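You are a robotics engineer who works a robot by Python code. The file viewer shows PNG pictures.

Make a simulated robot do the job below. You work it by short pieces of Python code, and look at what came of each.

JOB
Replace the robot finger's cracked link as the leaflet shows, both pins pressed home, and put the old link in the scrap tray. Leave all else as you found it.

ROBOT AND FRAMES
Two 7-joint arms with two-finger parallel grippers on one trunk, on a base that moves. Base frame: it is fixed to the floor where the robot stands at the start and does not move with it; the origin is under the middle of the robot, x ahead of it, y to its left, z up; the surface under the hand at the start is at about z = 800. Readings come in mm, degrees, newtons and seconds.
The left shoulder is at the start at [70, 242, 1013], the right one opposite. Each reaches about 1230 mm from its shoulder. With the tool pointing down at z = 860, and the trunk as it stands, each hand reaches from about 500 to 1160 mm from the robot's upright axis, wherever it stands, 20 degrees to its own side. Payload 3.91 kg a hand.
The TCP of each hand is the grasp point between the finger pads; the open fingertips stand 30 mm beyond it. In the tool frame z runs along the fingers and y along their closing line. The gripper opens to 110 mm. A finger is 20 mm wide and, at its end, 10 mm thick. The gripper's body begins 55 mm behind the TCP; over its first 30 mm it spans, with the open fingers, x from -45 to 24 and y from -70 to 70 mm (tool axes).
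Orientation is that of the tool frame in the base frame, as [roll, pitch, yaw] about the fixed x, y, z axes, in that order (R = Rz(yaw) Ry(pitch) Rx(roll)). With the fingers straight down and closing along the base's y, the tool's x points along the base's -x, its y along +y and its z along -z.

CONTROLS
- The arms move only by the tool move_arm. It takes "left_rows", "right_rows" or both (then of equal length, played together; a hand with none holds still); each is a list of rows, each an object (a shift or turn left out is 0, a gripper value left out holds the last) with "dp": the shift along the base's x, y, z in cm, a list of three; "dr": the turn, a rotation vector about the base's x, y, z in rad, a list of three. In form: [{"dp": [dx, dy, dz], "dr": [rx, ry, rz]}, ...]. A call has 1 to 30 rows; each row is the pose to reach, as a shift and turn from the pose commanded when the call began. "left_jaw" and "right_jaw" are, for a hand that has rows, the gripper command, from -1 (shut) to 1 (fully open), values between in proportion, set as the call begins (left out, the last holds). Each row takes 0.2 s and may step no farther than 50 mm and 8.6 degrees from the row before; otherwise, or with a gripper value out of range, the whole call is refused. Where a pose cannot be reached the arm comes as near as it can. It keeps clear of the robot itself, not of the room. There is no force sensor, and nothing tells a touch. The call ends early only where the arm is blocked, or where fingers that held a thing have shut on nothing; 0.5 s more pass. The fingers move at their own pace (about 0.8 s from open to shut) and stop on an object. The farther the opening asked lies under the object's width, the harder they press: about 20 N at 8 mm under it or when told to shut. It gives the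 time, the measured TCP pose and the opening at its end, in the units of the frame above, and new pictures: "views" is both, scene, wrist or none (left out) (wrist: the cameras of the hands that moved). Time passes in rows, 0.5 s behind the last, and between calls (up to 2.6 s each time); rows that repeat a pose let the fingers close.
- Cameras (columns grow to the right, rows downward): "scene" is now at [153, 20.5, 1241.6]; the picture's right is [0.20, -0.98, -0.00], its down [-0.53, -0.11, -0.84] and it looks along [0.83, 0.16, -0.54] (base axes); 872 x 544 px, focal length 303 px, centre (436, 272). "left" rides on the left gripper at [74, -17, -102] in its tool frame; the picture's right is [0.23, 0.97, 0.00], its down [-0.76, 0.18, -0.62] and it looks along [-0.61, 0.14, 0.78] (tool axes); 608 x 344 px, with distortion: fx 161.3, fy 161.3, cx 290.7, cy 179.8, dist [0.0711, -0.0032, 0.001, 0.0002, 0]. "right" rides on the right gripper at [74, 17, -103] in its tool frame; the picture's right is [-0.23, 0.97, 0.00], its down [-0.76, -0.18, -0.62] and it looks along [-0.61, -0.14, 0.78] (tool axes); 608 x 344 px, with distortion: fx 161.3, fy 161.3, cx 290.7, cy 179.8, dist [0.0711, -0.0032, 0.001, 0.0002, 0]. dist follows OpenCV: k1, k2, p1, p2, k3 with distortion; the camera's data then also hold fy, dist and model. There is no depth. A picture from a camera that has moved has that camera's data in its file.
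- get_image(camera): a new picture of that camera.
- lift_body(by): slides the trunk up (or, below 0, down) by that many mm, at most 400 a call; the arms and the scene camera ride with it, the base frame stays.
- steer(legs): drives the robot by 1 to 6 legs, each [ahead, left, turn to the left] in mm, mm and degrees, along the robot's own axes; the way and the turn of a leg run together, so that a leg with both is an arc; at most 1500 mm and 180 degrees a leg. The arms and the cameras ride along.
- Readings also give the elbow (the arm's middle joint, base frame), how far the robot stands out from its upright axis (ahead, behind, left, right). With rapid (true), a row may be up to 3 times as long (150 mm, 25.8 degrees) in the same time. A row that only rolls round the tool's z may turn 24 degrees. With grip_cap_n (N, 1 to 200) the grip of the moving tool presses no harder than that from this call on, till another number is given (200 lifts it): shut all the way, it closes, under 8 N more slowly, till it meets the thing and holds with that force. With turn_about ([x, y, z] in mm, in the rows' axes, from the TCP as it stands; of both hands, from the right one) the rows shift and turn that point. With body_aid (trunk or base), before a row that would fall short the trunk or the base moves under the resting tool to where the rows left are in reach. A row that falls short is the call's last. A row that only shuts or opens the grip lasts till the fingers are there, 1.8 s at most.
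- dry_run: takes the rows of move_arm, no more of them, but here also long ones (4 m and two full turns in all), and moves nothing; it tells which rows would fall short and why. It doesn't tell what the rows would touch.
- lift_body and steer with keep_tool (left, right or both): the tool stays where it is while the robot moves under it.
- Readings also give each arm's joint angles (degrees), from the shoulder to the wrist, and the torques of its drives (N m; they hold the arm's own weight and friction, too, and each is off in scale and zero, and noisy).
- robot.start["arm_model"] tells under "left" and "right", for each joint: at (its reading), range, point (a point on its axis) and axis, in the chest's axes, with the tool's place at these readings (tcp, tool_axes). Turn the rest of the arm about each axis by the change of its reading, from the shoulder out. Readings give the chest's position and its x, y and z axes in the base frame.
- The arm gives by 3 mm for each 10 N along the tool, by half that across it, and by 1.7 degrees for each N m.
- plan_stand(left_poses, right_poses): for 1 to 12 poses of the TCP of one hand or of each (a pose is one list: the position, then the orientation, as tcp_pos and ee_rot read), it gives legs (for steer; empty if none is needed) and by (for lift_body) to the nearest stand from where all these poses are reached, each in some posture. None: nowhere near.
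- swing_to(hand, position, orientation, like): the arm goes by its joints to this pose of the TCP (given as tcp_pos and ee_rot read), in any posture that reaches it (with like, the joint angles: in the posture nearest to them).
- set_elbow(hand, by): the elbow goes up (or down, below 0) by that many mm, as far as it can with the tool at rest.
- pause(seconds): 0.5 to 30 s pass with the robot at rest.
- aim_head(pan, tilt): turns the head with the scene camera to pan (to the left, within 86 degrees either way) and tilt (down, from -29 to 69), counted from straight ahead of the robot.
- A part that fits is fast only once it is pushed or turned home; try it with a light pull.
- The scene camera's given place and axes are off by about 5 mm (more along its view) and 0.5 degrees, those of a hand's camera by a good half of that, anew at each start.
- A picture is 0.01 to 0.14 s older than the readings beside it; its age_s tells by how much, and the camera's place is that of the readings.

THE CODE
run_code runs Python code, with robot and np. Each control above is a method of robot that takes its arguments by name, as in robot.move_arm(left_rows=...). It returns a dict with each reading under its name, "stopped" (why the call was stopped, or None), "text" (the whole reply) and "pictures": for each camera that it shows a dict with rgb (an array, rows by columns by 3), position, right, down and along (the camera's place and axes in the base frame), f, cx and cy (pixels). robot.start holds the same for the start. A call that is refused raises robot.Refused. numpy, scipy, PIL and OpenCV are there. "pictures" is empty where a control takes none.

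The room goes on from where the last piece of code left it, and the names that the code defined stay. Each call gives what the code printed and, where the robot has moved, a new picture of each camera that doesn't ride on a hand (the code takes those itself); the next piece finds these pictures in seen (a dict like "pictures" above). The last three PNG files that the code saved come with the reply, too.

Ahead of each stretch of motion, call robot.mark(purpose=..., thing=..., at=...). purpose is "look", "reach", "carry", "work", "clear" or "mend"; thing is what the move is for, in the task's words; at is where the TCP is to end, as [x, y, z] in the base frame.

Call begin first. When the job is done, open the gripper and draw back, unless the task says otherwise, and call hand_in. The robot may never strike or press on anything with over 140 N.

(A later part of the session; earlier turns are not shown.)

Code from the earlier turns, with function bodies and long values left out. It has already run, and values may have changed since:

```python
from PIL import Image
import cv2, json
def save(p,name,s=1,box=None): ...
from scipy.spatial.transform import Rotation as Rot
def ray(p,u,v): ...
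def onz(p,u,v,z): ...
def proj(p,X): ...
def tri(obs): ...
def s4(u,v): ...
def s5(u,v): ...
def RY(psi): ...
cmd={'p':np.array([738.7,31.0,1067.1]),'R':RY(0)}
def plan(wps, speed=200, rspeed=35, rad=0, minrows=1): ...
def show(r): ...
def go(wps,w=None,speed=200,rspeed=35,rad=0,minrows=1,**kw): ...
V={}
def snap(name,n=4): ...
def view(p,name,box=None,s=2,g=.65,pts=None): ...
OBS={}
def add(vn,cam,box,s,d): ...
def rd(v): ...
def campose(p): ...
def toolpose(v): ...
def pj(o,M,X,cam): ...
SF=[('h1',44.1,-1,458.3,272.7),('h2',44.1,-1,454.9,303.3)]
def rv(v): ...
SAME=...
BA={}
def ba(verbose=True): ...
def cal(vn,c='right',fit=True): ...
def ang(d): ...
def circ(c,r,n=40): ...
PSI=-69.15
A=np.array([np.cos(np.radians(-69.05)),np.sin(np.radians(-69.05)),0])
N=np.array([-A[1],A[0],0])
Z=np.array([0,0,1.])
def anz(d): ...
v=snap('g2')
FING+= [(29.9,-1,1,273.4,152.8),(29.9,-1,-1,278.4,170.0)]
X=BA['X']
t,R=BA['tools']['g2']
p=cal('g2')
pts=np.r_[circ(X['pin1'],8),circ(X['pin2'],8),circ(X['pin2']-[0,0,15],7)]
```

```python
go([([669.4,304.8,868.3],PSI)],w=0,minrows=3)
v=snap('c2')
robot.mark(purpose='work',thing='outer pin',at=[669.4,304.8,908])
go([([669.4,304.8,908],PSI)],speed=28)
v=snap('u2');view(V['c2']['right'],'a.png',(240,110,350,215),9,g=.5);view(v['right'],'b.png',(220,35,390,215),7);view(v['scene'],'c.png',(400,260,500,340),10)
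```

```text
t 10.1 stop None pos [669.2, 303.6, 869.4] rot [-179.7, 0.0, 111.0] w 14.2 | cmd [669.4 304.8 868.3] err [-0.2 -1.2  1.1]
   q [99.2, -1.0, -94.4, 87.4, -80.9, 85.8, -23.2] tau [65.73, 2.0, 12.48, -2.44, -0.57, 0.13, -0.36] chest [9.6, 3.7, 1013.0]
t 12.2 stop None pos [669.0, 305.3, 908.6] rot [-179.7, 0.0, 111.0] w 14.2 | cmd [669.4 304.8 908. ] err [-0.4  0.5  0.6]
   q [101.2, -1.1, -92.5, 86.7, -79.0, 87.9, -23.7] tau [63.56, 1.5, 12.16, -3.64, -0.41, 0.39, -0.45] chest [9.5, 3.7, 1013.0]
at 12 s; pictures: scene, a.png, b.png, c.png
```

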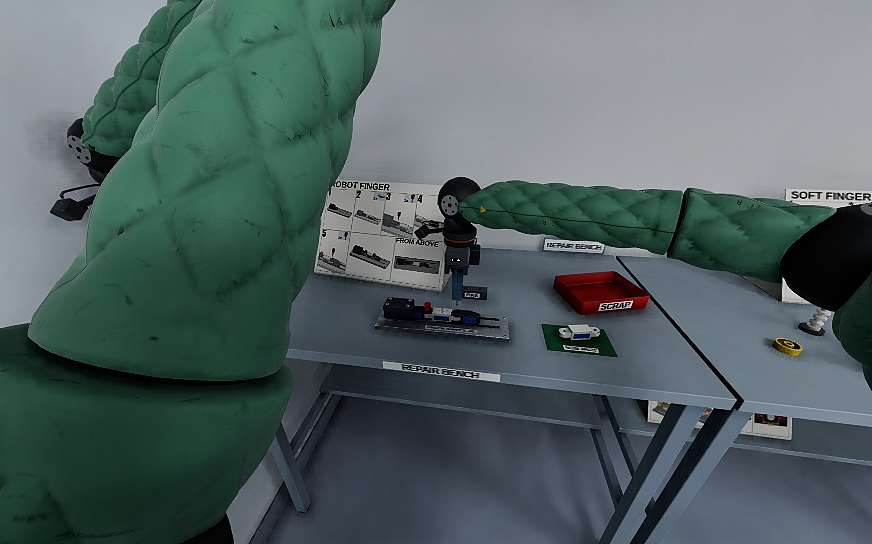

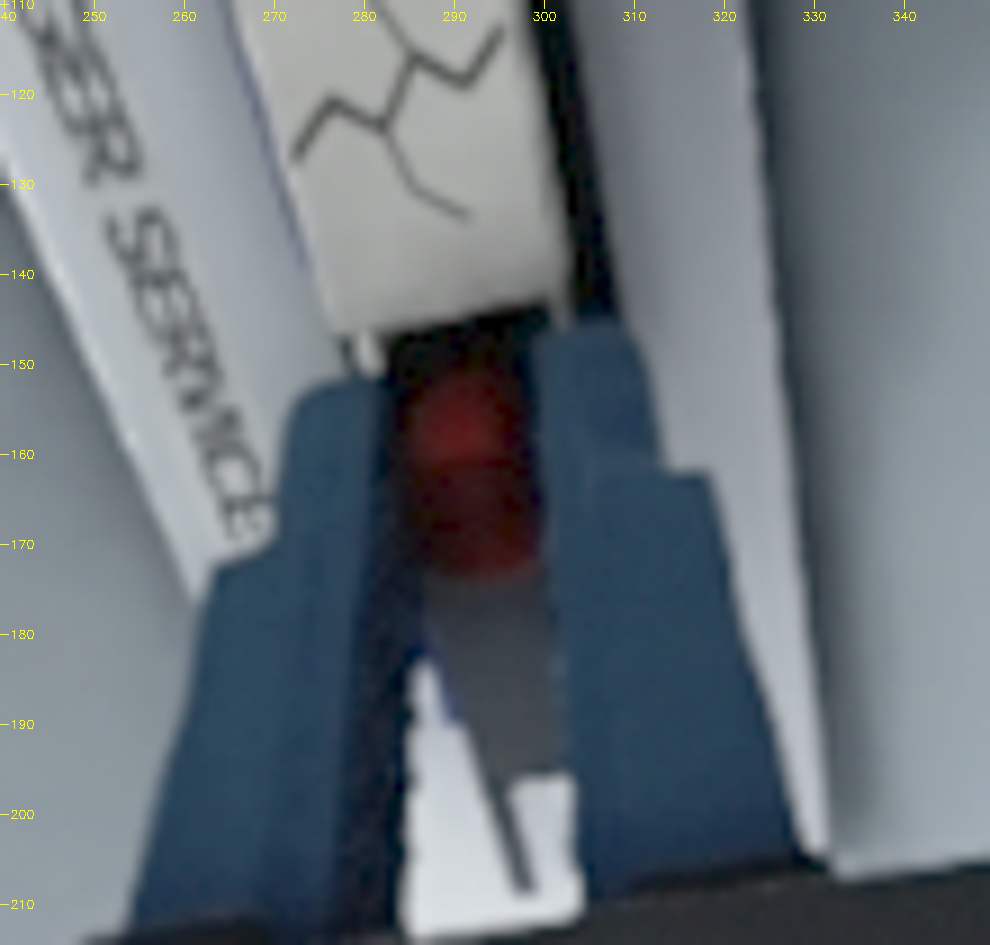

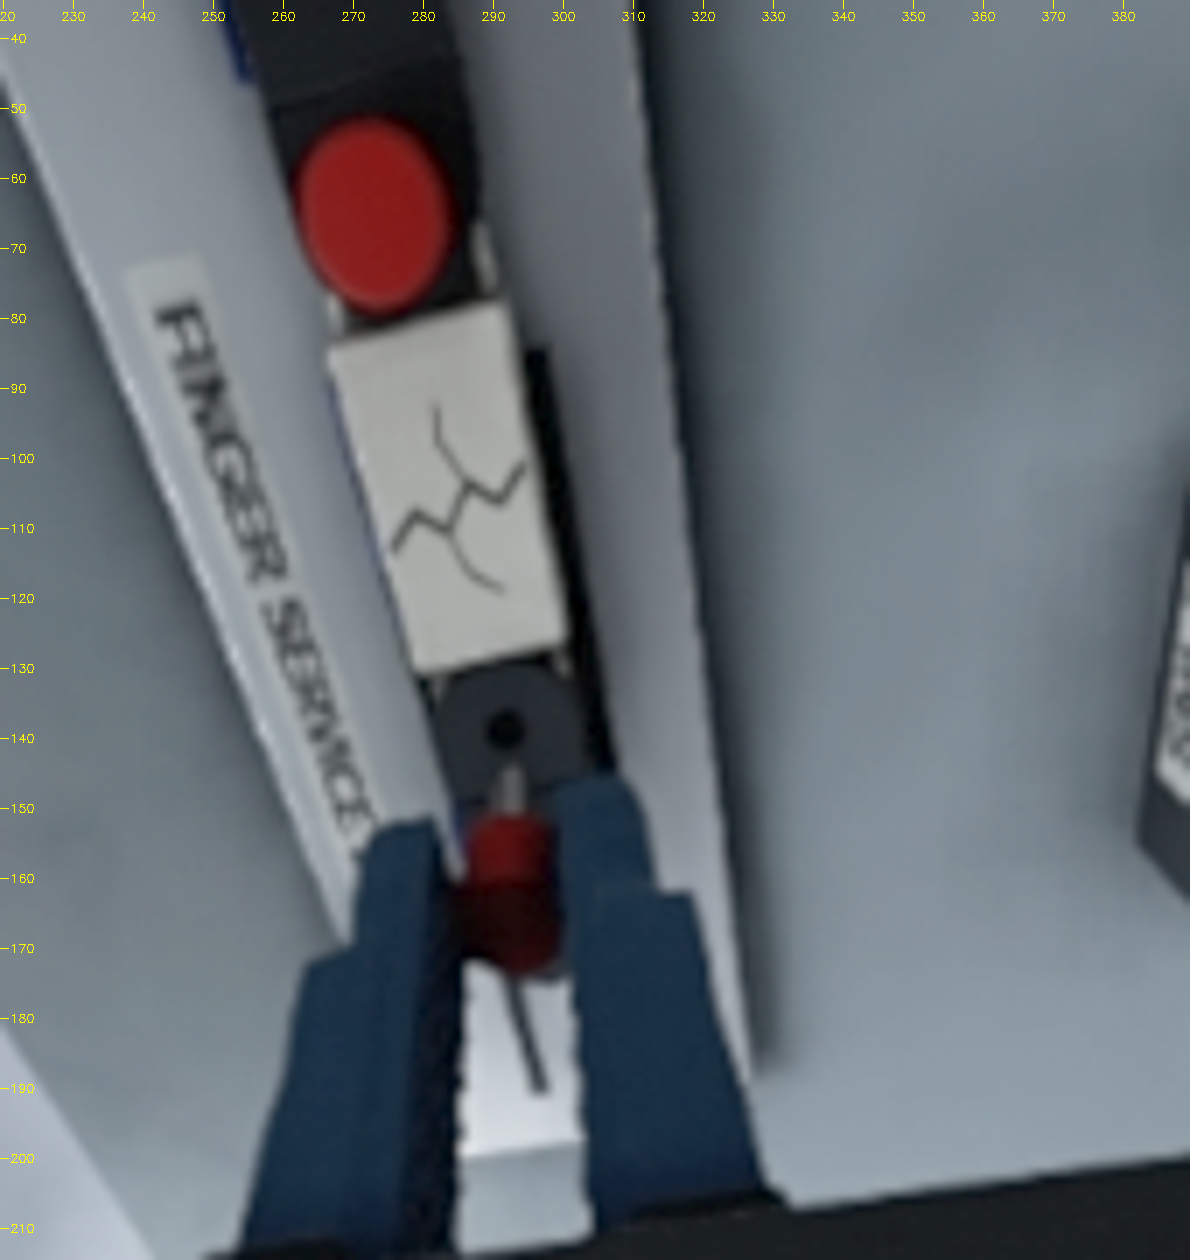

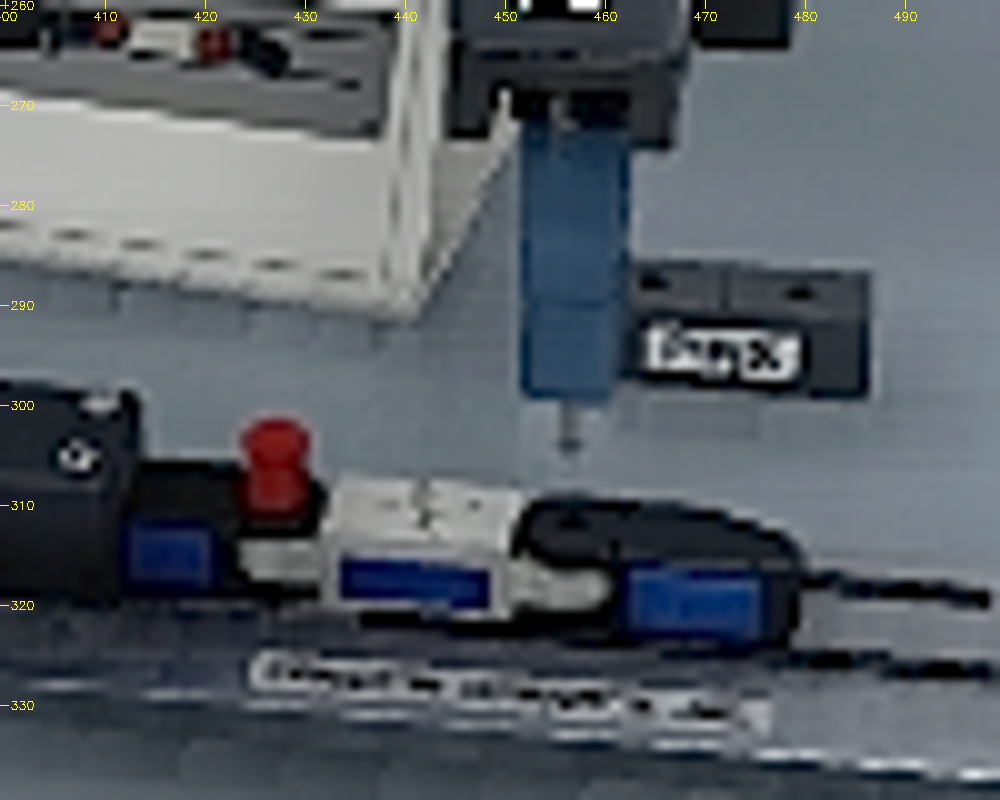

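```python
CT=dict(V['u2']['right']);
def ctool(): 
    CT.update(position=BA['hp'],right=BA['hR'][:,0],down=BA['hR'][:,1],along=BA['hR'][:,2]);return CT
print(proj(ctool(),[[0,0,z] for z in(17,33,45,50,55,60)]))
t,R=toolpose(V['u2']);print(t);print(proj(cal('u2','scene'),[t+R@[0,0,z] for z in(45,50,55,60)]))
view(V['u2']['right'],'c.png',(275,125,310,180),20,g=.6)
robot.mark(purpose='carry',thing='outer pin',at=[809,304,860])
go([([780,304.2,905],PSI),([808.9,304.0,900],PSI),([808.9,304.0,887],PSI)],speed=130,rad=15)
v=snap('p2');view(v['right'],'a.png',(220,35,390,215),7);view(v['scene'],'b.png',(430,240,530,320),10)
print(toolpose(v)[0])
```

```text
[[292.74 166.12]
 [292.62 156.77]
 [292.54 150.67]
 [292.51 148.33]
 [292.48 146.09]
 [292.46 143.95]]
[669.5  304.91 908.74]
[[456.61 301.6 ]
 [456.54 303.43]
 [456.48 305.24]
 [456.42 307.03]]
t 13.9 stop None pos [807.4, 304.7, 888.0] rot [-179.6, 0.1, 111.0] w 14.2 | cmd [808.9 304.  887. ] err [-1.5  0.7  1. ]
   q [98.4, -4.9, -93.9, 66.4, -80.8, 89.0, -40.0] tau [70.87, 2.13, 9.77, -2.52, -0.72, 0.28, -0.47] chest [11.1, 4.4, 1013.1]
[807.25 303.79 888.14]
at 14 s; pictures: scene, c.png, a.png, b.png
```

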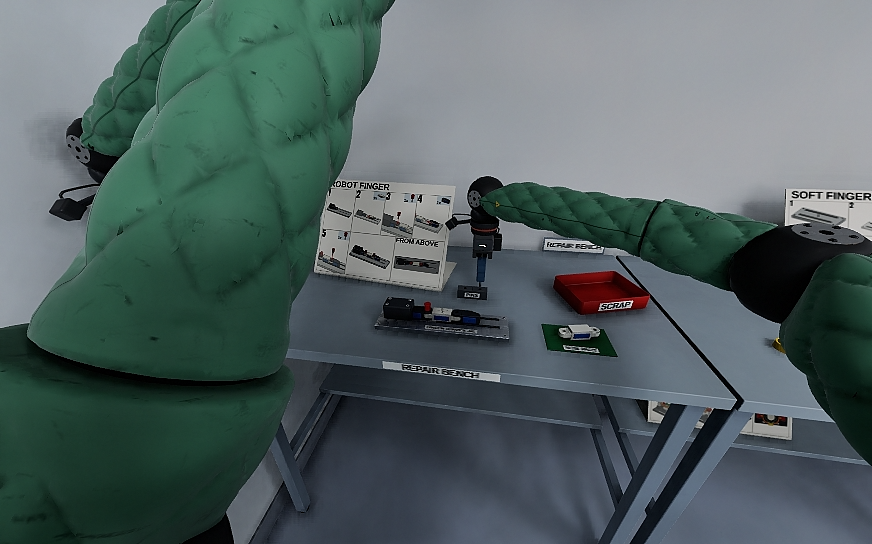

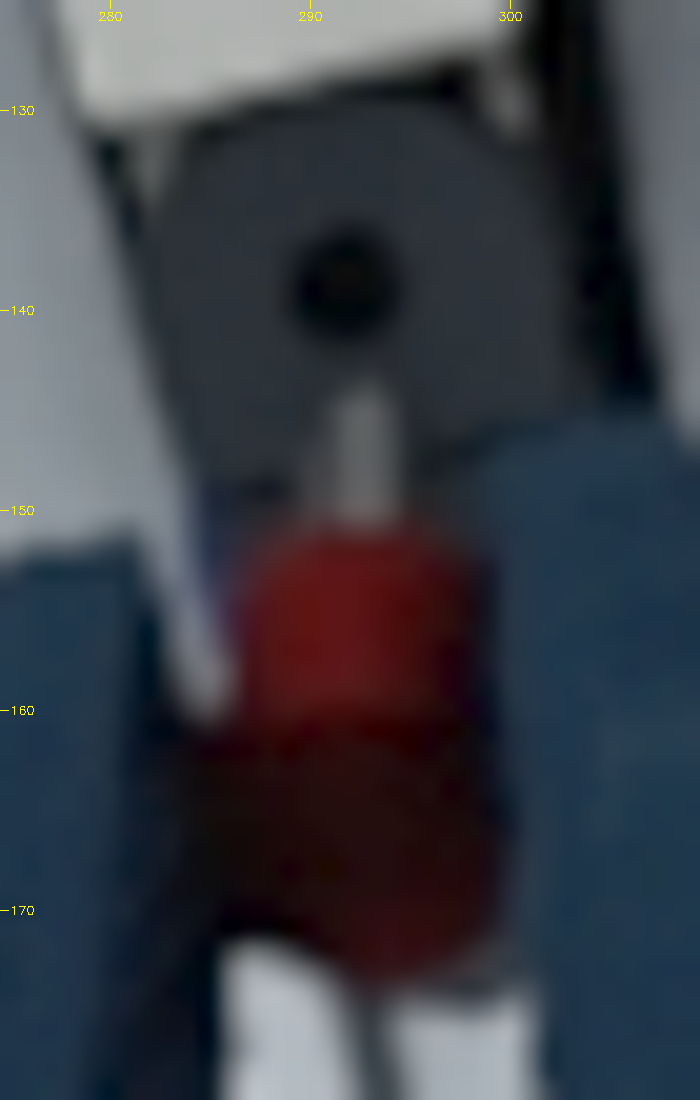

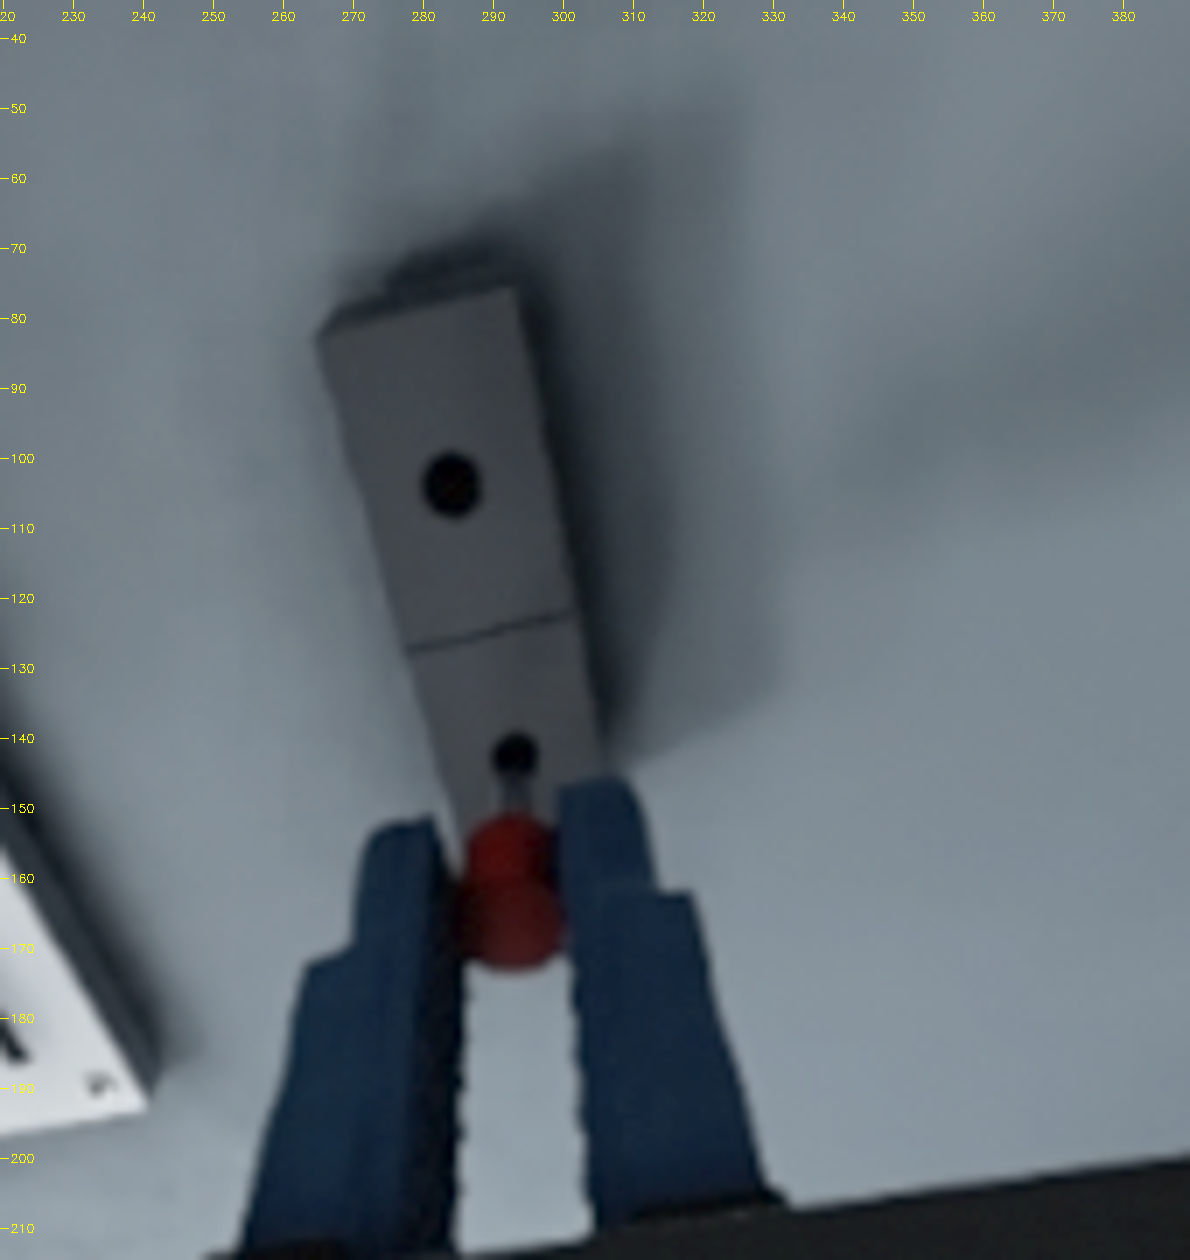

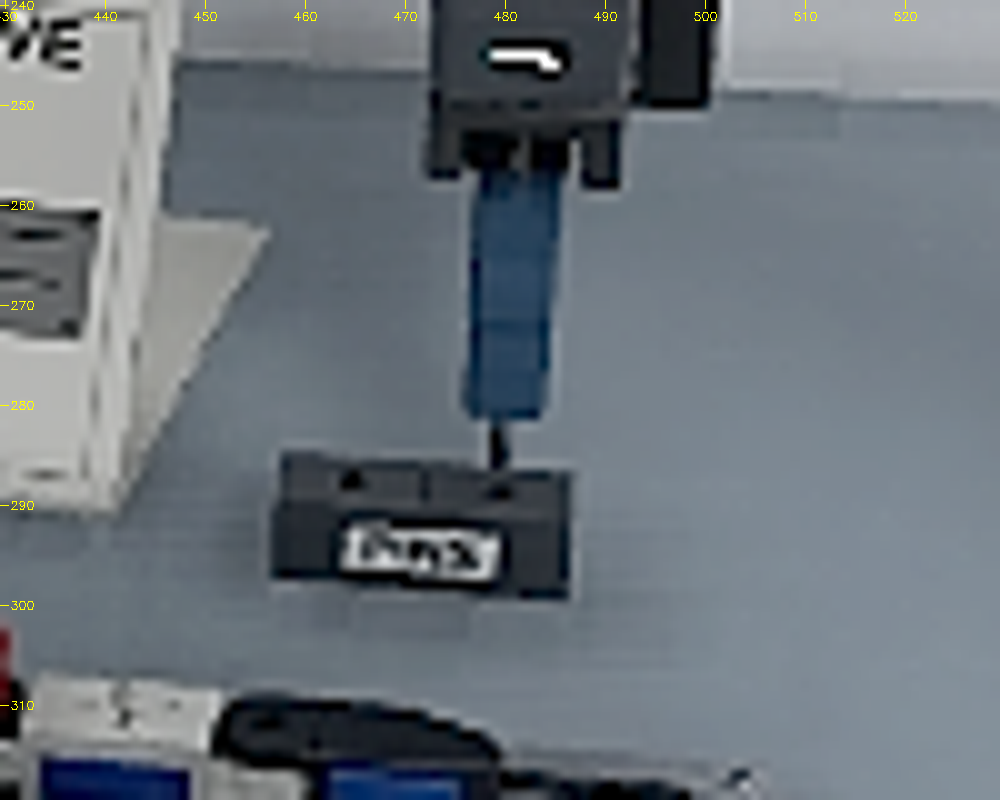

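```python
add('p2','right',(220,35),7,dict(hA=(452,485),hB=(515,754),hd1=(517,286),scB=(100,1084),railB=(22,1063)))
add('u2','right',(220,35),7,dict(pin1=(373,214),railF=(542,1094),lk1=(328,344),lk2=(500,299),lk3=(565,642),lk4=(415,675),ck1=(471,484),ck2=(447,532),H2=(506,729)))
ba(False);X=BA['X']
for k in['hA','hB','pin1','pin2','ck1']: print(k,X[k])
t,R=BA['tools']['p2'];print(t,'hole in tool',R.T@(X['hB']-t), 'tip->hole',X['hB']-(t+R@[0,0,55]))
t,R=BA['tools']['u2'];H2=onz(cal('u2'),*OBS['H2'][('u2','right')],X['ck1'][2]);print(t,H2,'hole in tool',R.T@(H2-t))
p=cal('p2');t,R=BA['tools']['p2']
view(p,'a.png',(275,125,310,180),20,g=.5,pts=proj(p,np.r_[circ(X['hB'],3.5,20),circ(t+R@[0,0,17.3],8),circ(t+R@[0,0,33],6.5),circ(t+R@[0,0,53],2.5,12)]))
```

```text
hand [ 3.82 -0.63  1.6   0.16  0.    0.07] sd [0.61 0.42 0.72 0.12 0.15 0.12] 
scene [-2.62  3.7  -3.83 -0.11  0.01  0.26] d 1.1641995424395049 rms 0.753999623980371
hA [794.18 341.43 825.53]
hB [808.36 304.01 825.49]
pin1 [644.74 370.09 851.68]
pin2 [669.5  304.34 851.72]
ck1 [658.96 340.74 836.18]
[807.58 303.9  888.19] hole in tool [-0.12  0.99 62.7 ] tip->hole [ 0.95  0.23 -7.71]
[669.92 304.9  908.72] [668.98 305.1  836.18] hole in tool [ 0.49 -0.49 72.55]
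at 14 s; pictures: a.png
```

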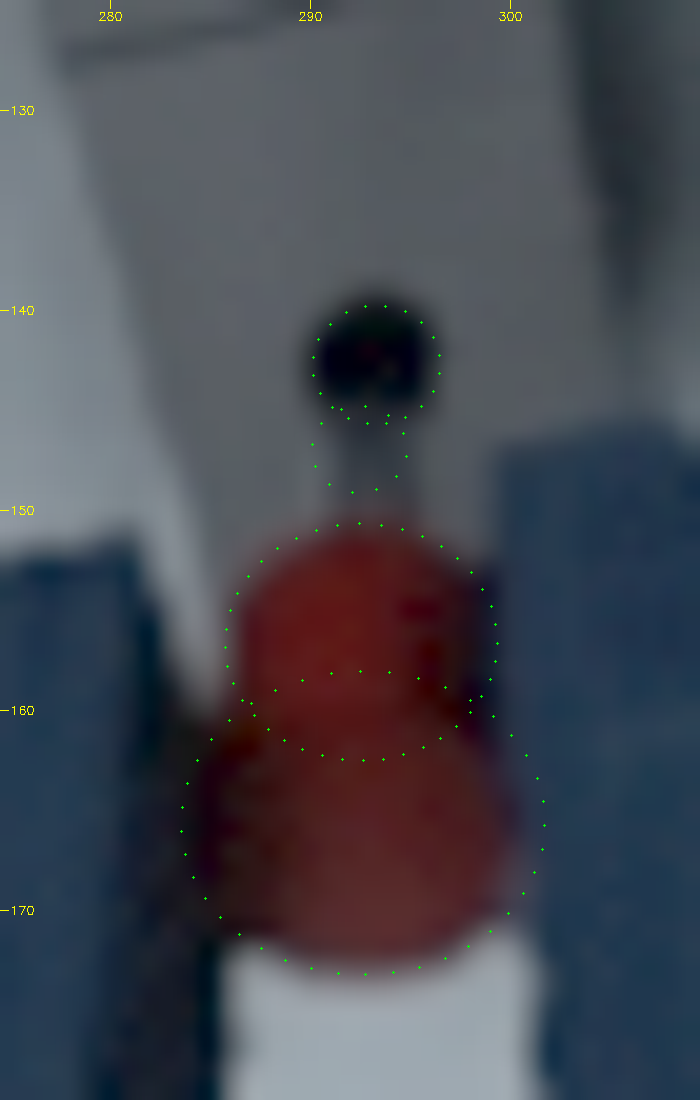

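```python
go([([809.5,304.0,882],PSI),([809.5,304.0,860],PSI)],speed=25)
v=snap('p2b');view(v['right'],'a.png',(240,70,350,200),8,g=.55);view(v['scene'],'b.png',(430,240,530,320),10)
print(toolpose(v)[0])
```

```text
t 15.6 stop None pos [807.6, 304.2, 860.9] rot [-179.6, 0.1, 111.0] w 14.2 | cmd [809.5 304.  860. ] err [-1.9  0.2  0.9]
   q [96.9, -4.9, -94.9, 66.6, -81.8, 87.6, -39.9] tau [70.79, 0.98, 10.2, -2.83, -0.48, 0.2, -0.48] chest [11.0, 4.4, 1013.1]
[807.72 303.8  860.35]
at 16 s; pictures: scene, a.png, b.png
```

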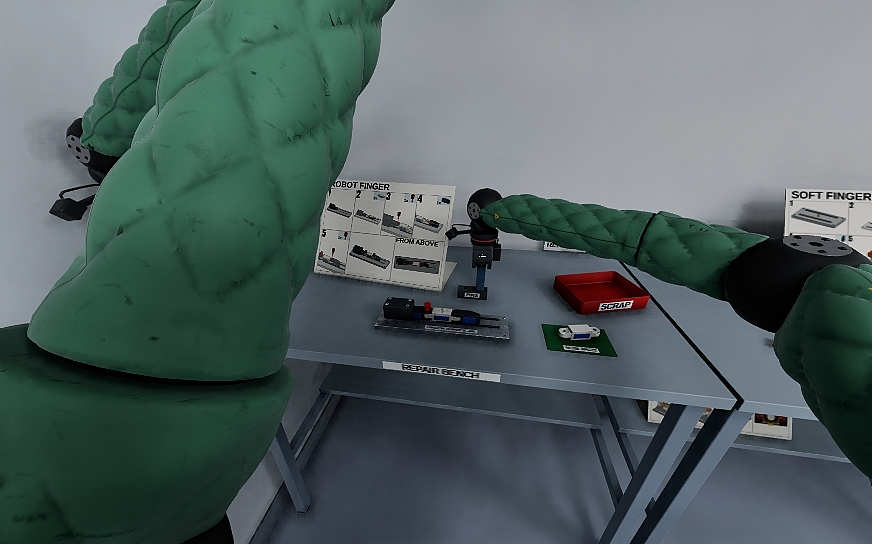

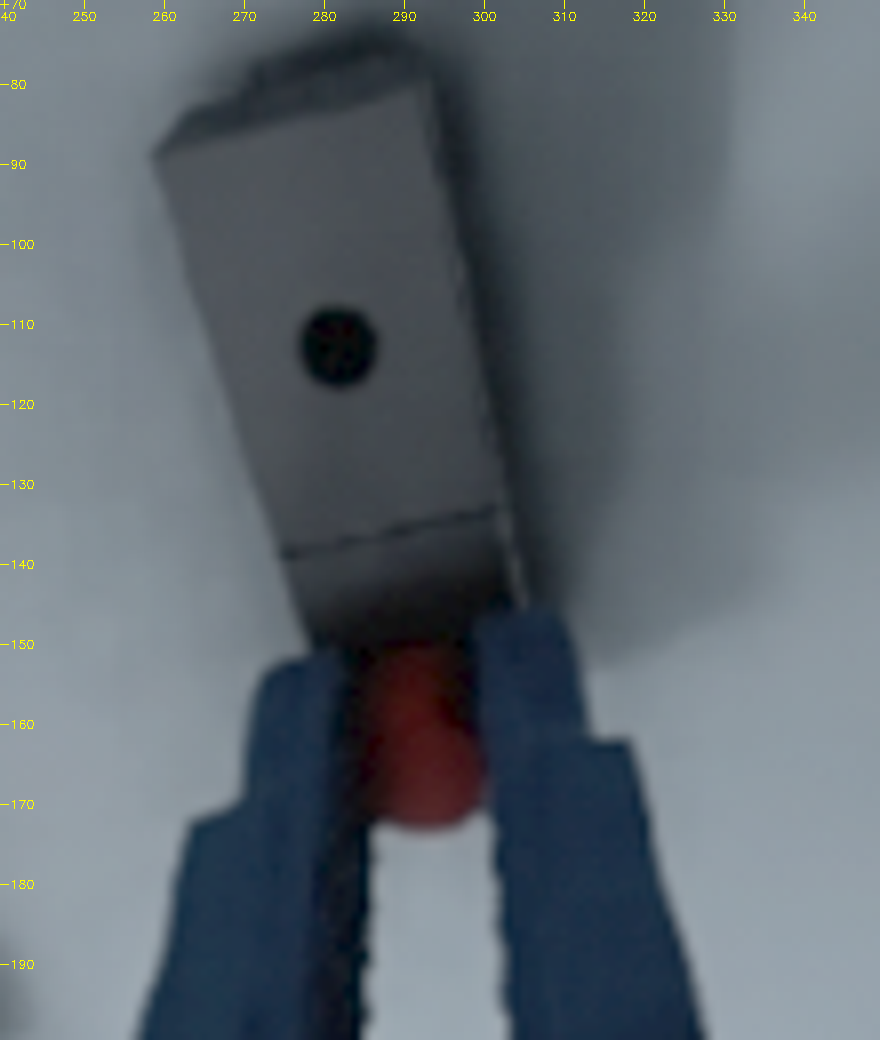

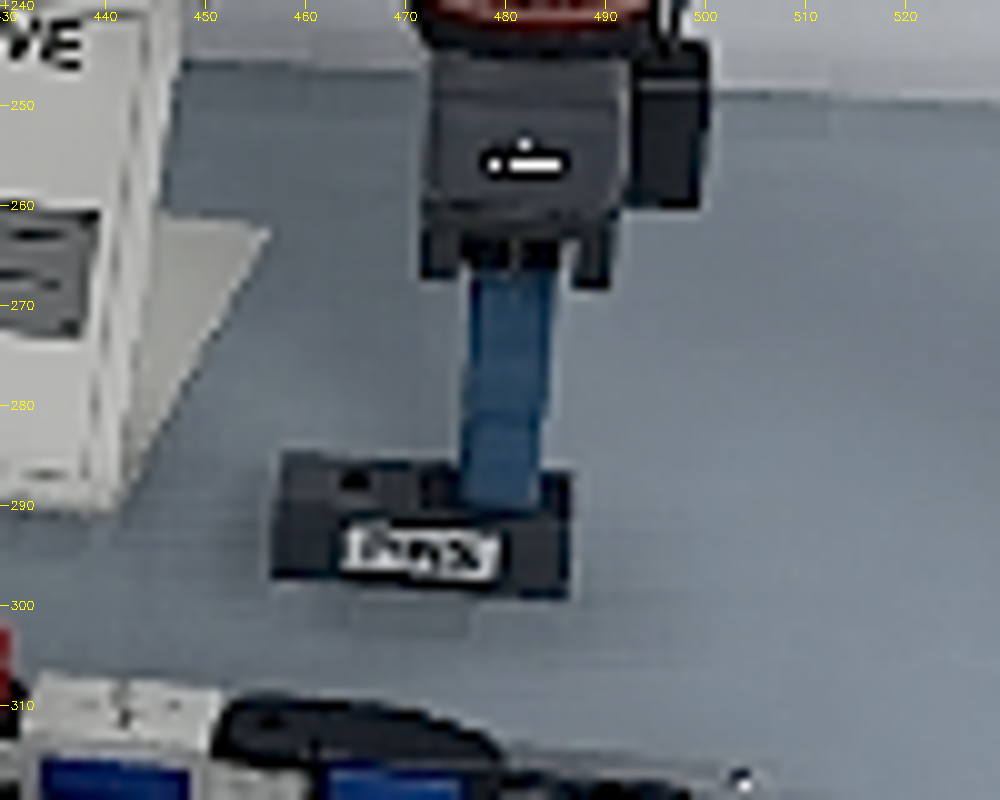

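```python
O=X['pin1']*[1,1,0]
def W(a,n,z): return O+a*A+n*N+z*Z
def J(P): return anz(np.array(P)-O)
def ortho(p,name,z,ar,nr,s=6,g=.5,marks=None):
    a=np.arange(ar[0],ar[1],1/s);n=np.arange(nr[1],nr[0],-1/s);aa,nn=np.meshgrid(a,n)
    Pw=O+aa[...,None]*A+nn[...,None]*N+z*Z
    uv=pj(p['position'],np.stack([p['right'],p['down'],p['along']],1),Pw.reshape(-1,3),'right' if 'dist' in p else 'scene').reshape(len(n),len(a),2).astype(np.float32)
    im=cv2.remap((255*(p['rgb']/255.)**g).astype(np.uint8),uv[...,0],uv[...,1],cv2.INTER_CUBIC)
    raw=im.copy()
    for u in range(-(-ar[0]//10)*10,ar[1],10):
        x=int((u-ar[0])*s);cv2.putText(im,str(u),(x-8,12),0,.4,(255,255,0),1)
        for w in range(-(-nr[0]//10)*10,nr[1],10): cv2.circle(im,(x,int((nr[1]-w)*s)),1,(255,255,0),-1)
    for w in range(-(-nr[0]//10)*10,nr[1],10): cv2.putText(im,str(w),(2,int((nr[1]-w)*s)+4),0,.4,(255,255,0),1)
    if name: Image.fromarray(im).save(name)
    return im
for k in X: print(k,J(X[k]))
Image.fromarray(np.vstack([ortho(cal('h2'),None,836.2,(-50,200),(-30,30),5),ortho(cal('h1'),None,836.2,(-50,200),(-30,30),5),ortho(cal('h1'),None,813.5,(-50,200),(-30,30),5)])).save('a.png')
view(V['p2']['right'],'b.png',(60,60,250,230),7,g=.5)
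view(V['p2b']['right'],'c.png',(40,70,240,240),7,g=.5)
```

```text
hA [ 80.2  129.32 825.53]
hB [120.22 129.17 825.49]
plFR [189.89 -48.68 810.96]
scF [180.71 -40.7  810.35]
scB [180.94  25.51 810.44]
railF [170.19 -15.07 813.46]
railB [169.9   14.42 813.41]
hd1 [ 60.54 142.5  825.52]
hd2 [139.72 142.18 825.44]
hd3 [139.7  116.73 825.45]
hdb1 [ 60.4  116.76 800.82]
hdb2 [139.97 116.65 800.71]
leaf [ 13.46 141.18 799.87]
pin1 [  0.     0.   851.68]
pin2 [ 70.26  -0.39 851.72]
lk1 [ 12.6  -11.67 836.2 ]
lk2 [ 12.53  11.79 836.16]
lk3 [ 57.51  11.5  836.18]
lk4 [ 57.55 -12.32 836.2 ]
ck1 [ 32.49   2.79 836.18]
ck2 [ 37.93  -2.18 836.19]
at 16 s; pictures: a.png, b.png, c.png
```

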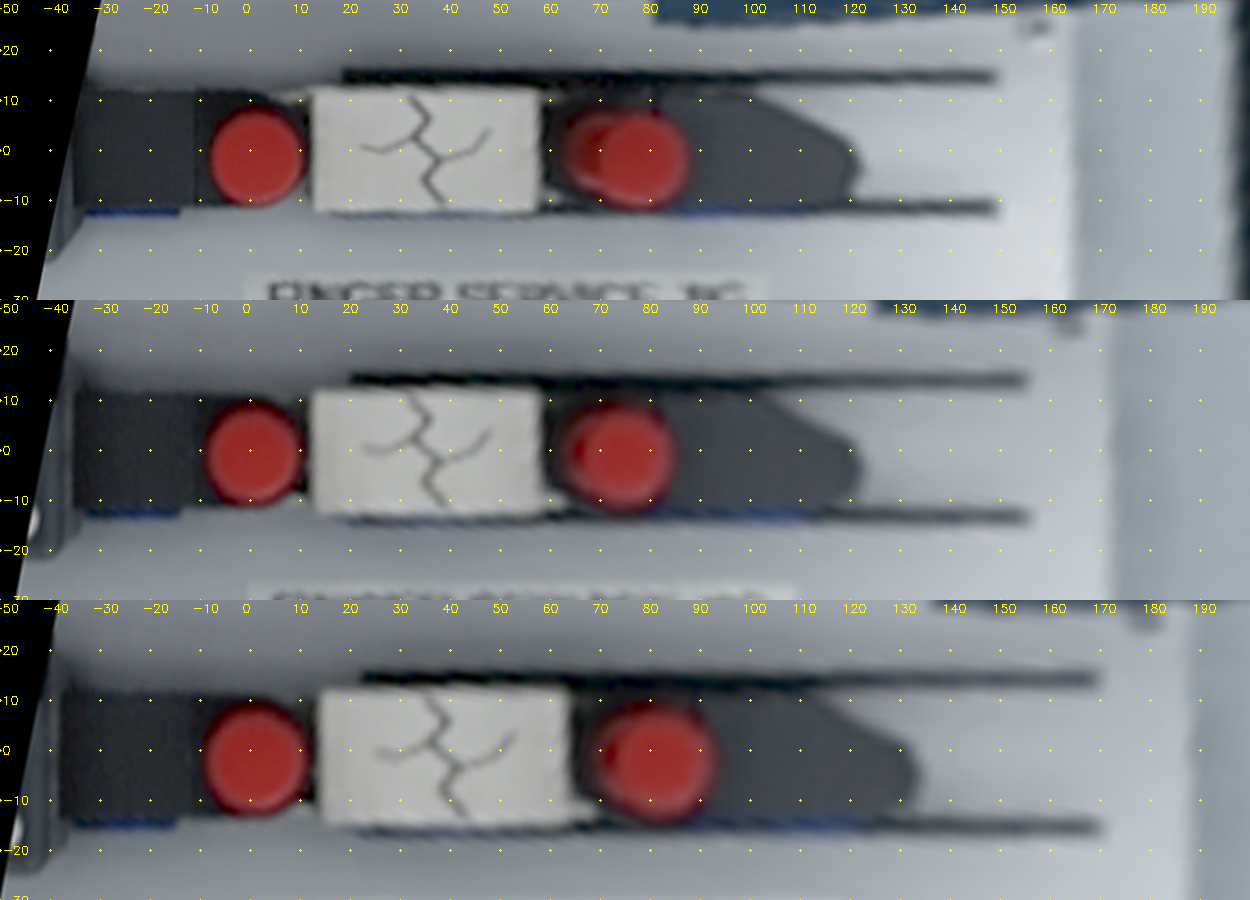

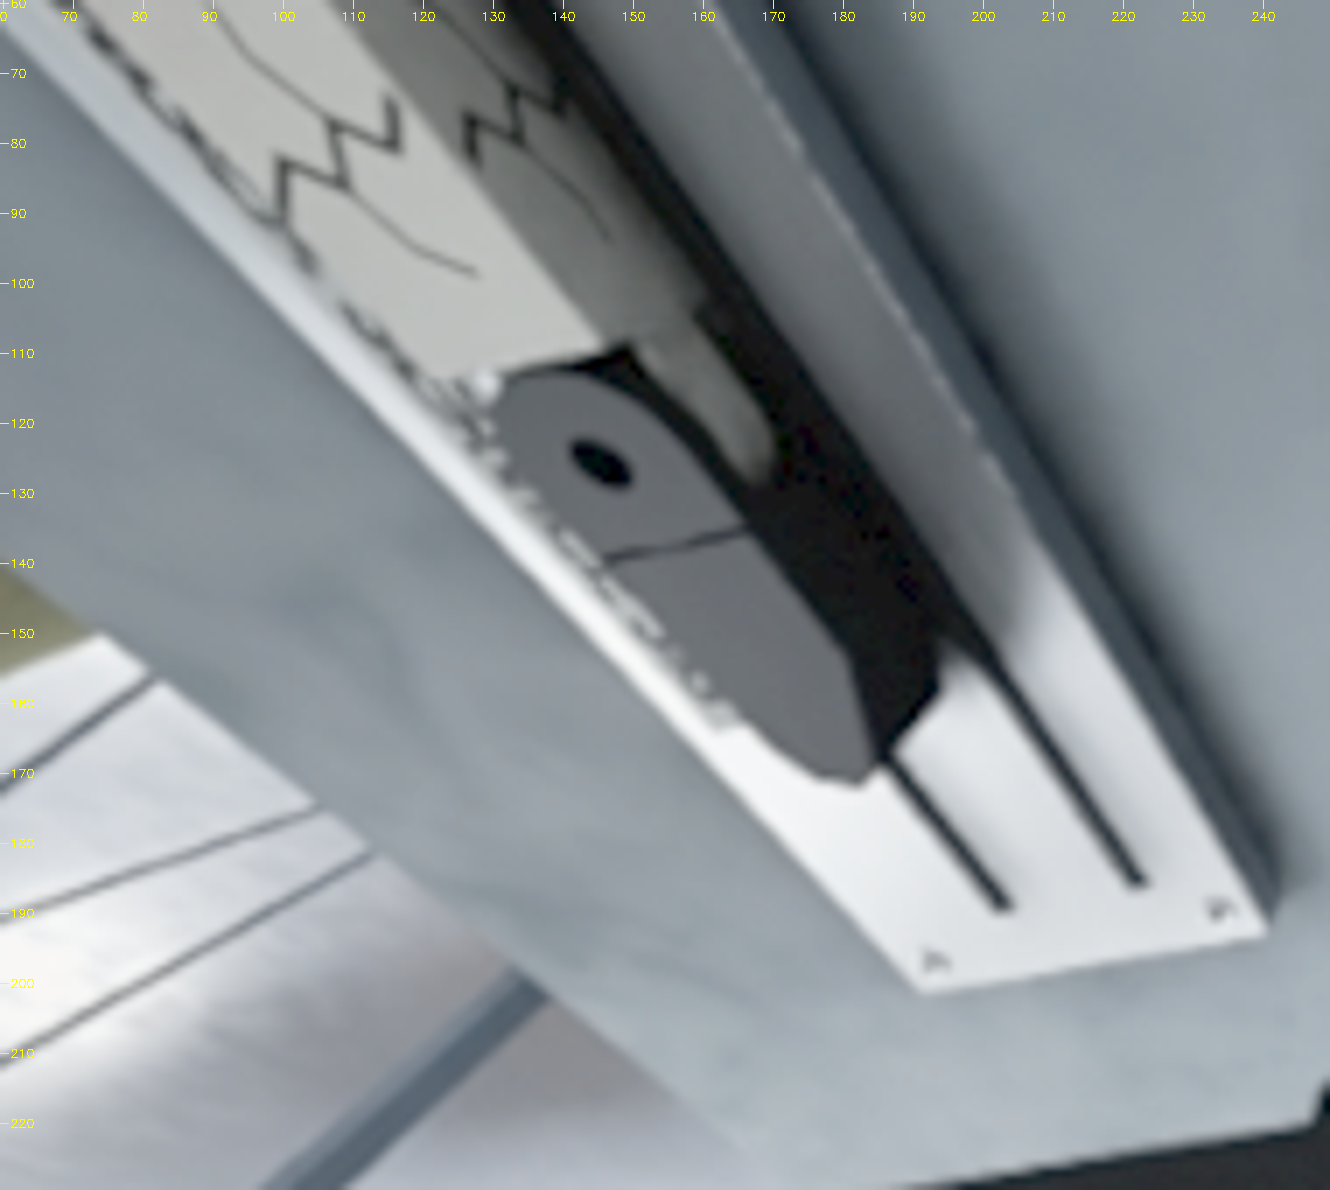

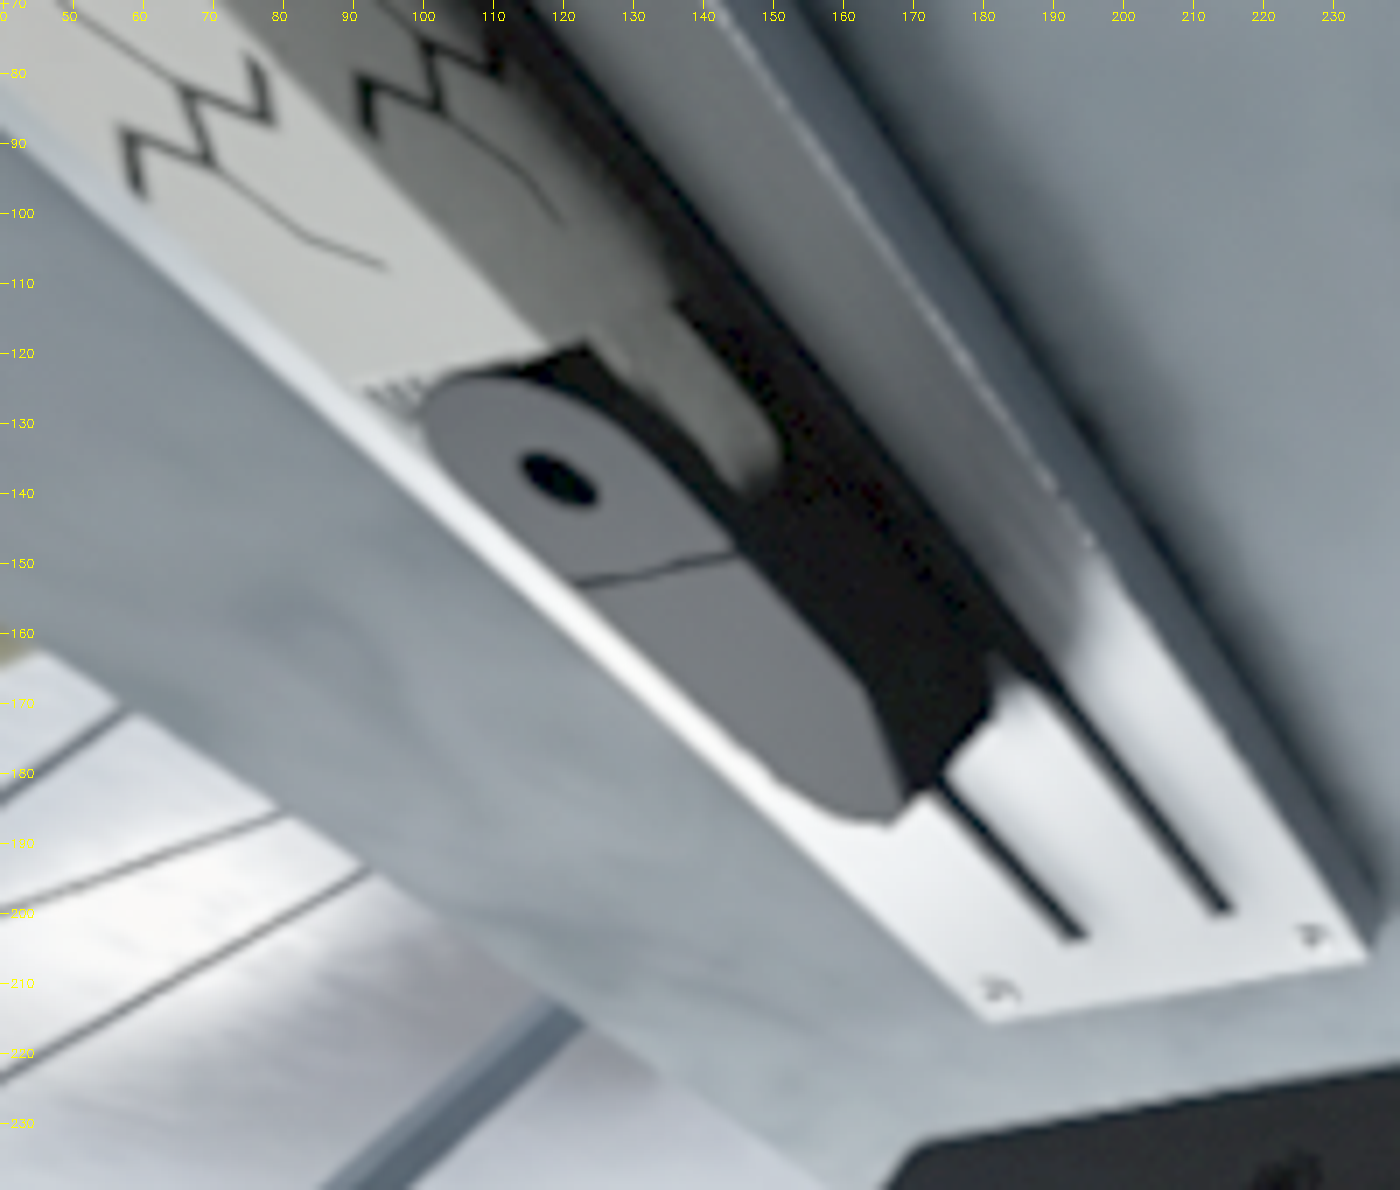

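```python
add('p2','right',(60,60),7,dict(H2=(601,464),ck1=(333,121),ck2=(344,186),railF=(1005,911),railB=(1138,887),scF=(936,962),scB=(1220,910),plFR=(921,994)))
add('p2b','right',(40,70),7,dict(H2=(559,480),ck1=(184,92),ck2=(209,166),railF=(1078,941),railB=(1225,915),scF=(999,991),scB=(1314,936),plFR=(990,1024)))
add('p2b','right',(240,70),8,dict(hA=(339,347)))
SAME[2].append('H2')
ba(False);X=BA['X']
O=X['pin1']*[1,1,0];th=np.radians(ang((X['railF']+X['railB'])/2-X['pin1']));print(np.degrees(th))
A=np.array([np.cos(th),np.sin(th),0]);N=np.array([-A[1],A[0],0])
for k in X: print(k,J(X[k]))
for k in BA['tools']: print(k,'actual-cmd',anz(BA['tools'][k][0]-V[k]['cmd'][0]))
robot.mark(purpose='clear',thing='outer pin',at=[809.5,304,885])
go([(cmd['p'],PSI)],w=42,minrows=1)
v=snap('p2c')
robot.mark(purpose='reach',thing='fingertip',at=list(W(91,0,849)))
go([(cmd['p']+[0,0,32],PSI),(W(91,-.5,895),PSI),(W(91,-.5,849),PSI)],speed=130,rad=18)
v=snap('t1');view(v['right'],'a.png',(200,35,370,215),7);view(v['right'],'b.png');view(v['scene'],'c.png',(400,260,500,340),10)
print(J(toolpose(v)[0]))
```

```text
hand [ 3.68 -0.56  1.61  0.18  0.04  0.07] sd [0.58 0.35 0.69 0.1  0.14 0.11] 
scene [-2.61  4.45 -3.06 -0.07  0.01  0.27] d 1.1426190507585139 rms 0.7754315447510477
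-69.21523844708102
hA [ 79.75 129.48 825.48]
hB [119.77 129.46 825.43]
plFR [189.74 -48.16 810.82]
scF [180.99 -40.06 810.66]
scB [180.72  25.97 810.73]
railF [169.82 -14.71 813.5 ]
railB [169.56  14.71 813.45]
hd1 [ 60.09 142.62 825.47]
hd2 [139.19 142.48 825.39]
hd3 [139.26 117.05 825.4 ]
hdb1 [ 59.99 116.87 800.8 ]
hdb2 [139.5  116.95 800.69]
leaf [ 13.02 141.14 799.87]
pin1 [  0.     0.   851.57]
pin2 [ 70.25  -0.2  851.62]
lk1 [ 12.65 -11.68 835.88]
lk2 [ 12.52  11.83 835.84]
lk3 [ 57.55  11.67 835.86]
lk4 [ 57.66 -12.2  835.88]
ck1 [ 32.61   2.76 835.92]
ck2 [ 37.95  -2.07 835.85]
H2 [ 69.71  -0.02 835.79]
g2 actual-cmd [ 0.46 -0.19  0.08]
h1 actual-cmd [ 0.25 -0.73  2.36]
h2 actual-cmd [ 0.54 -0.26  1.62]
p2 actual-cmd [-0.33 -1.42  1.1 ]
p2b actual-cmd [-0.44 -1.35  0.45]
start actual-cmd [-0.54  0.62  0.11]
u2 actual-cmd [0.08 0.4  0.73]
t 16.4 stop None pos [807.5, 303.7, 861.2] rot [-179.8, 0.1, 111.0] w 42.2 | cmd [809.5 304.  860. ] err [-2.  -0.3  1.2]
   q [96.9, -4.8, -94.9, 66.8, -81.9, 87.4, -39.8] tau [69.8, 0.71, 11.54, -4.98, -0.52, 0.3, -0.49] chest [10.9, 4.5, 1013.1]
t 18.7 stop None pos [672.7, 285.1, 851.0] rot [-179.8, 0.1, 111.0] w 42.2 | cmd [676.45 284.77 849.  ] err [-3.75  0.33  2.  ]
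   q [98.2, 1.0, -95.4, 89.4, -82.2, 84.7, -23.3] tau [64.51, 0.91, 12.34, -3.44, -0.68, 0.09, -0.24] chest [8.9, 3.6, 1013.2]
[ 90.99  -3.44 849.65]
at 19 s; pictures: scene, a.png, b.png, c.png
```

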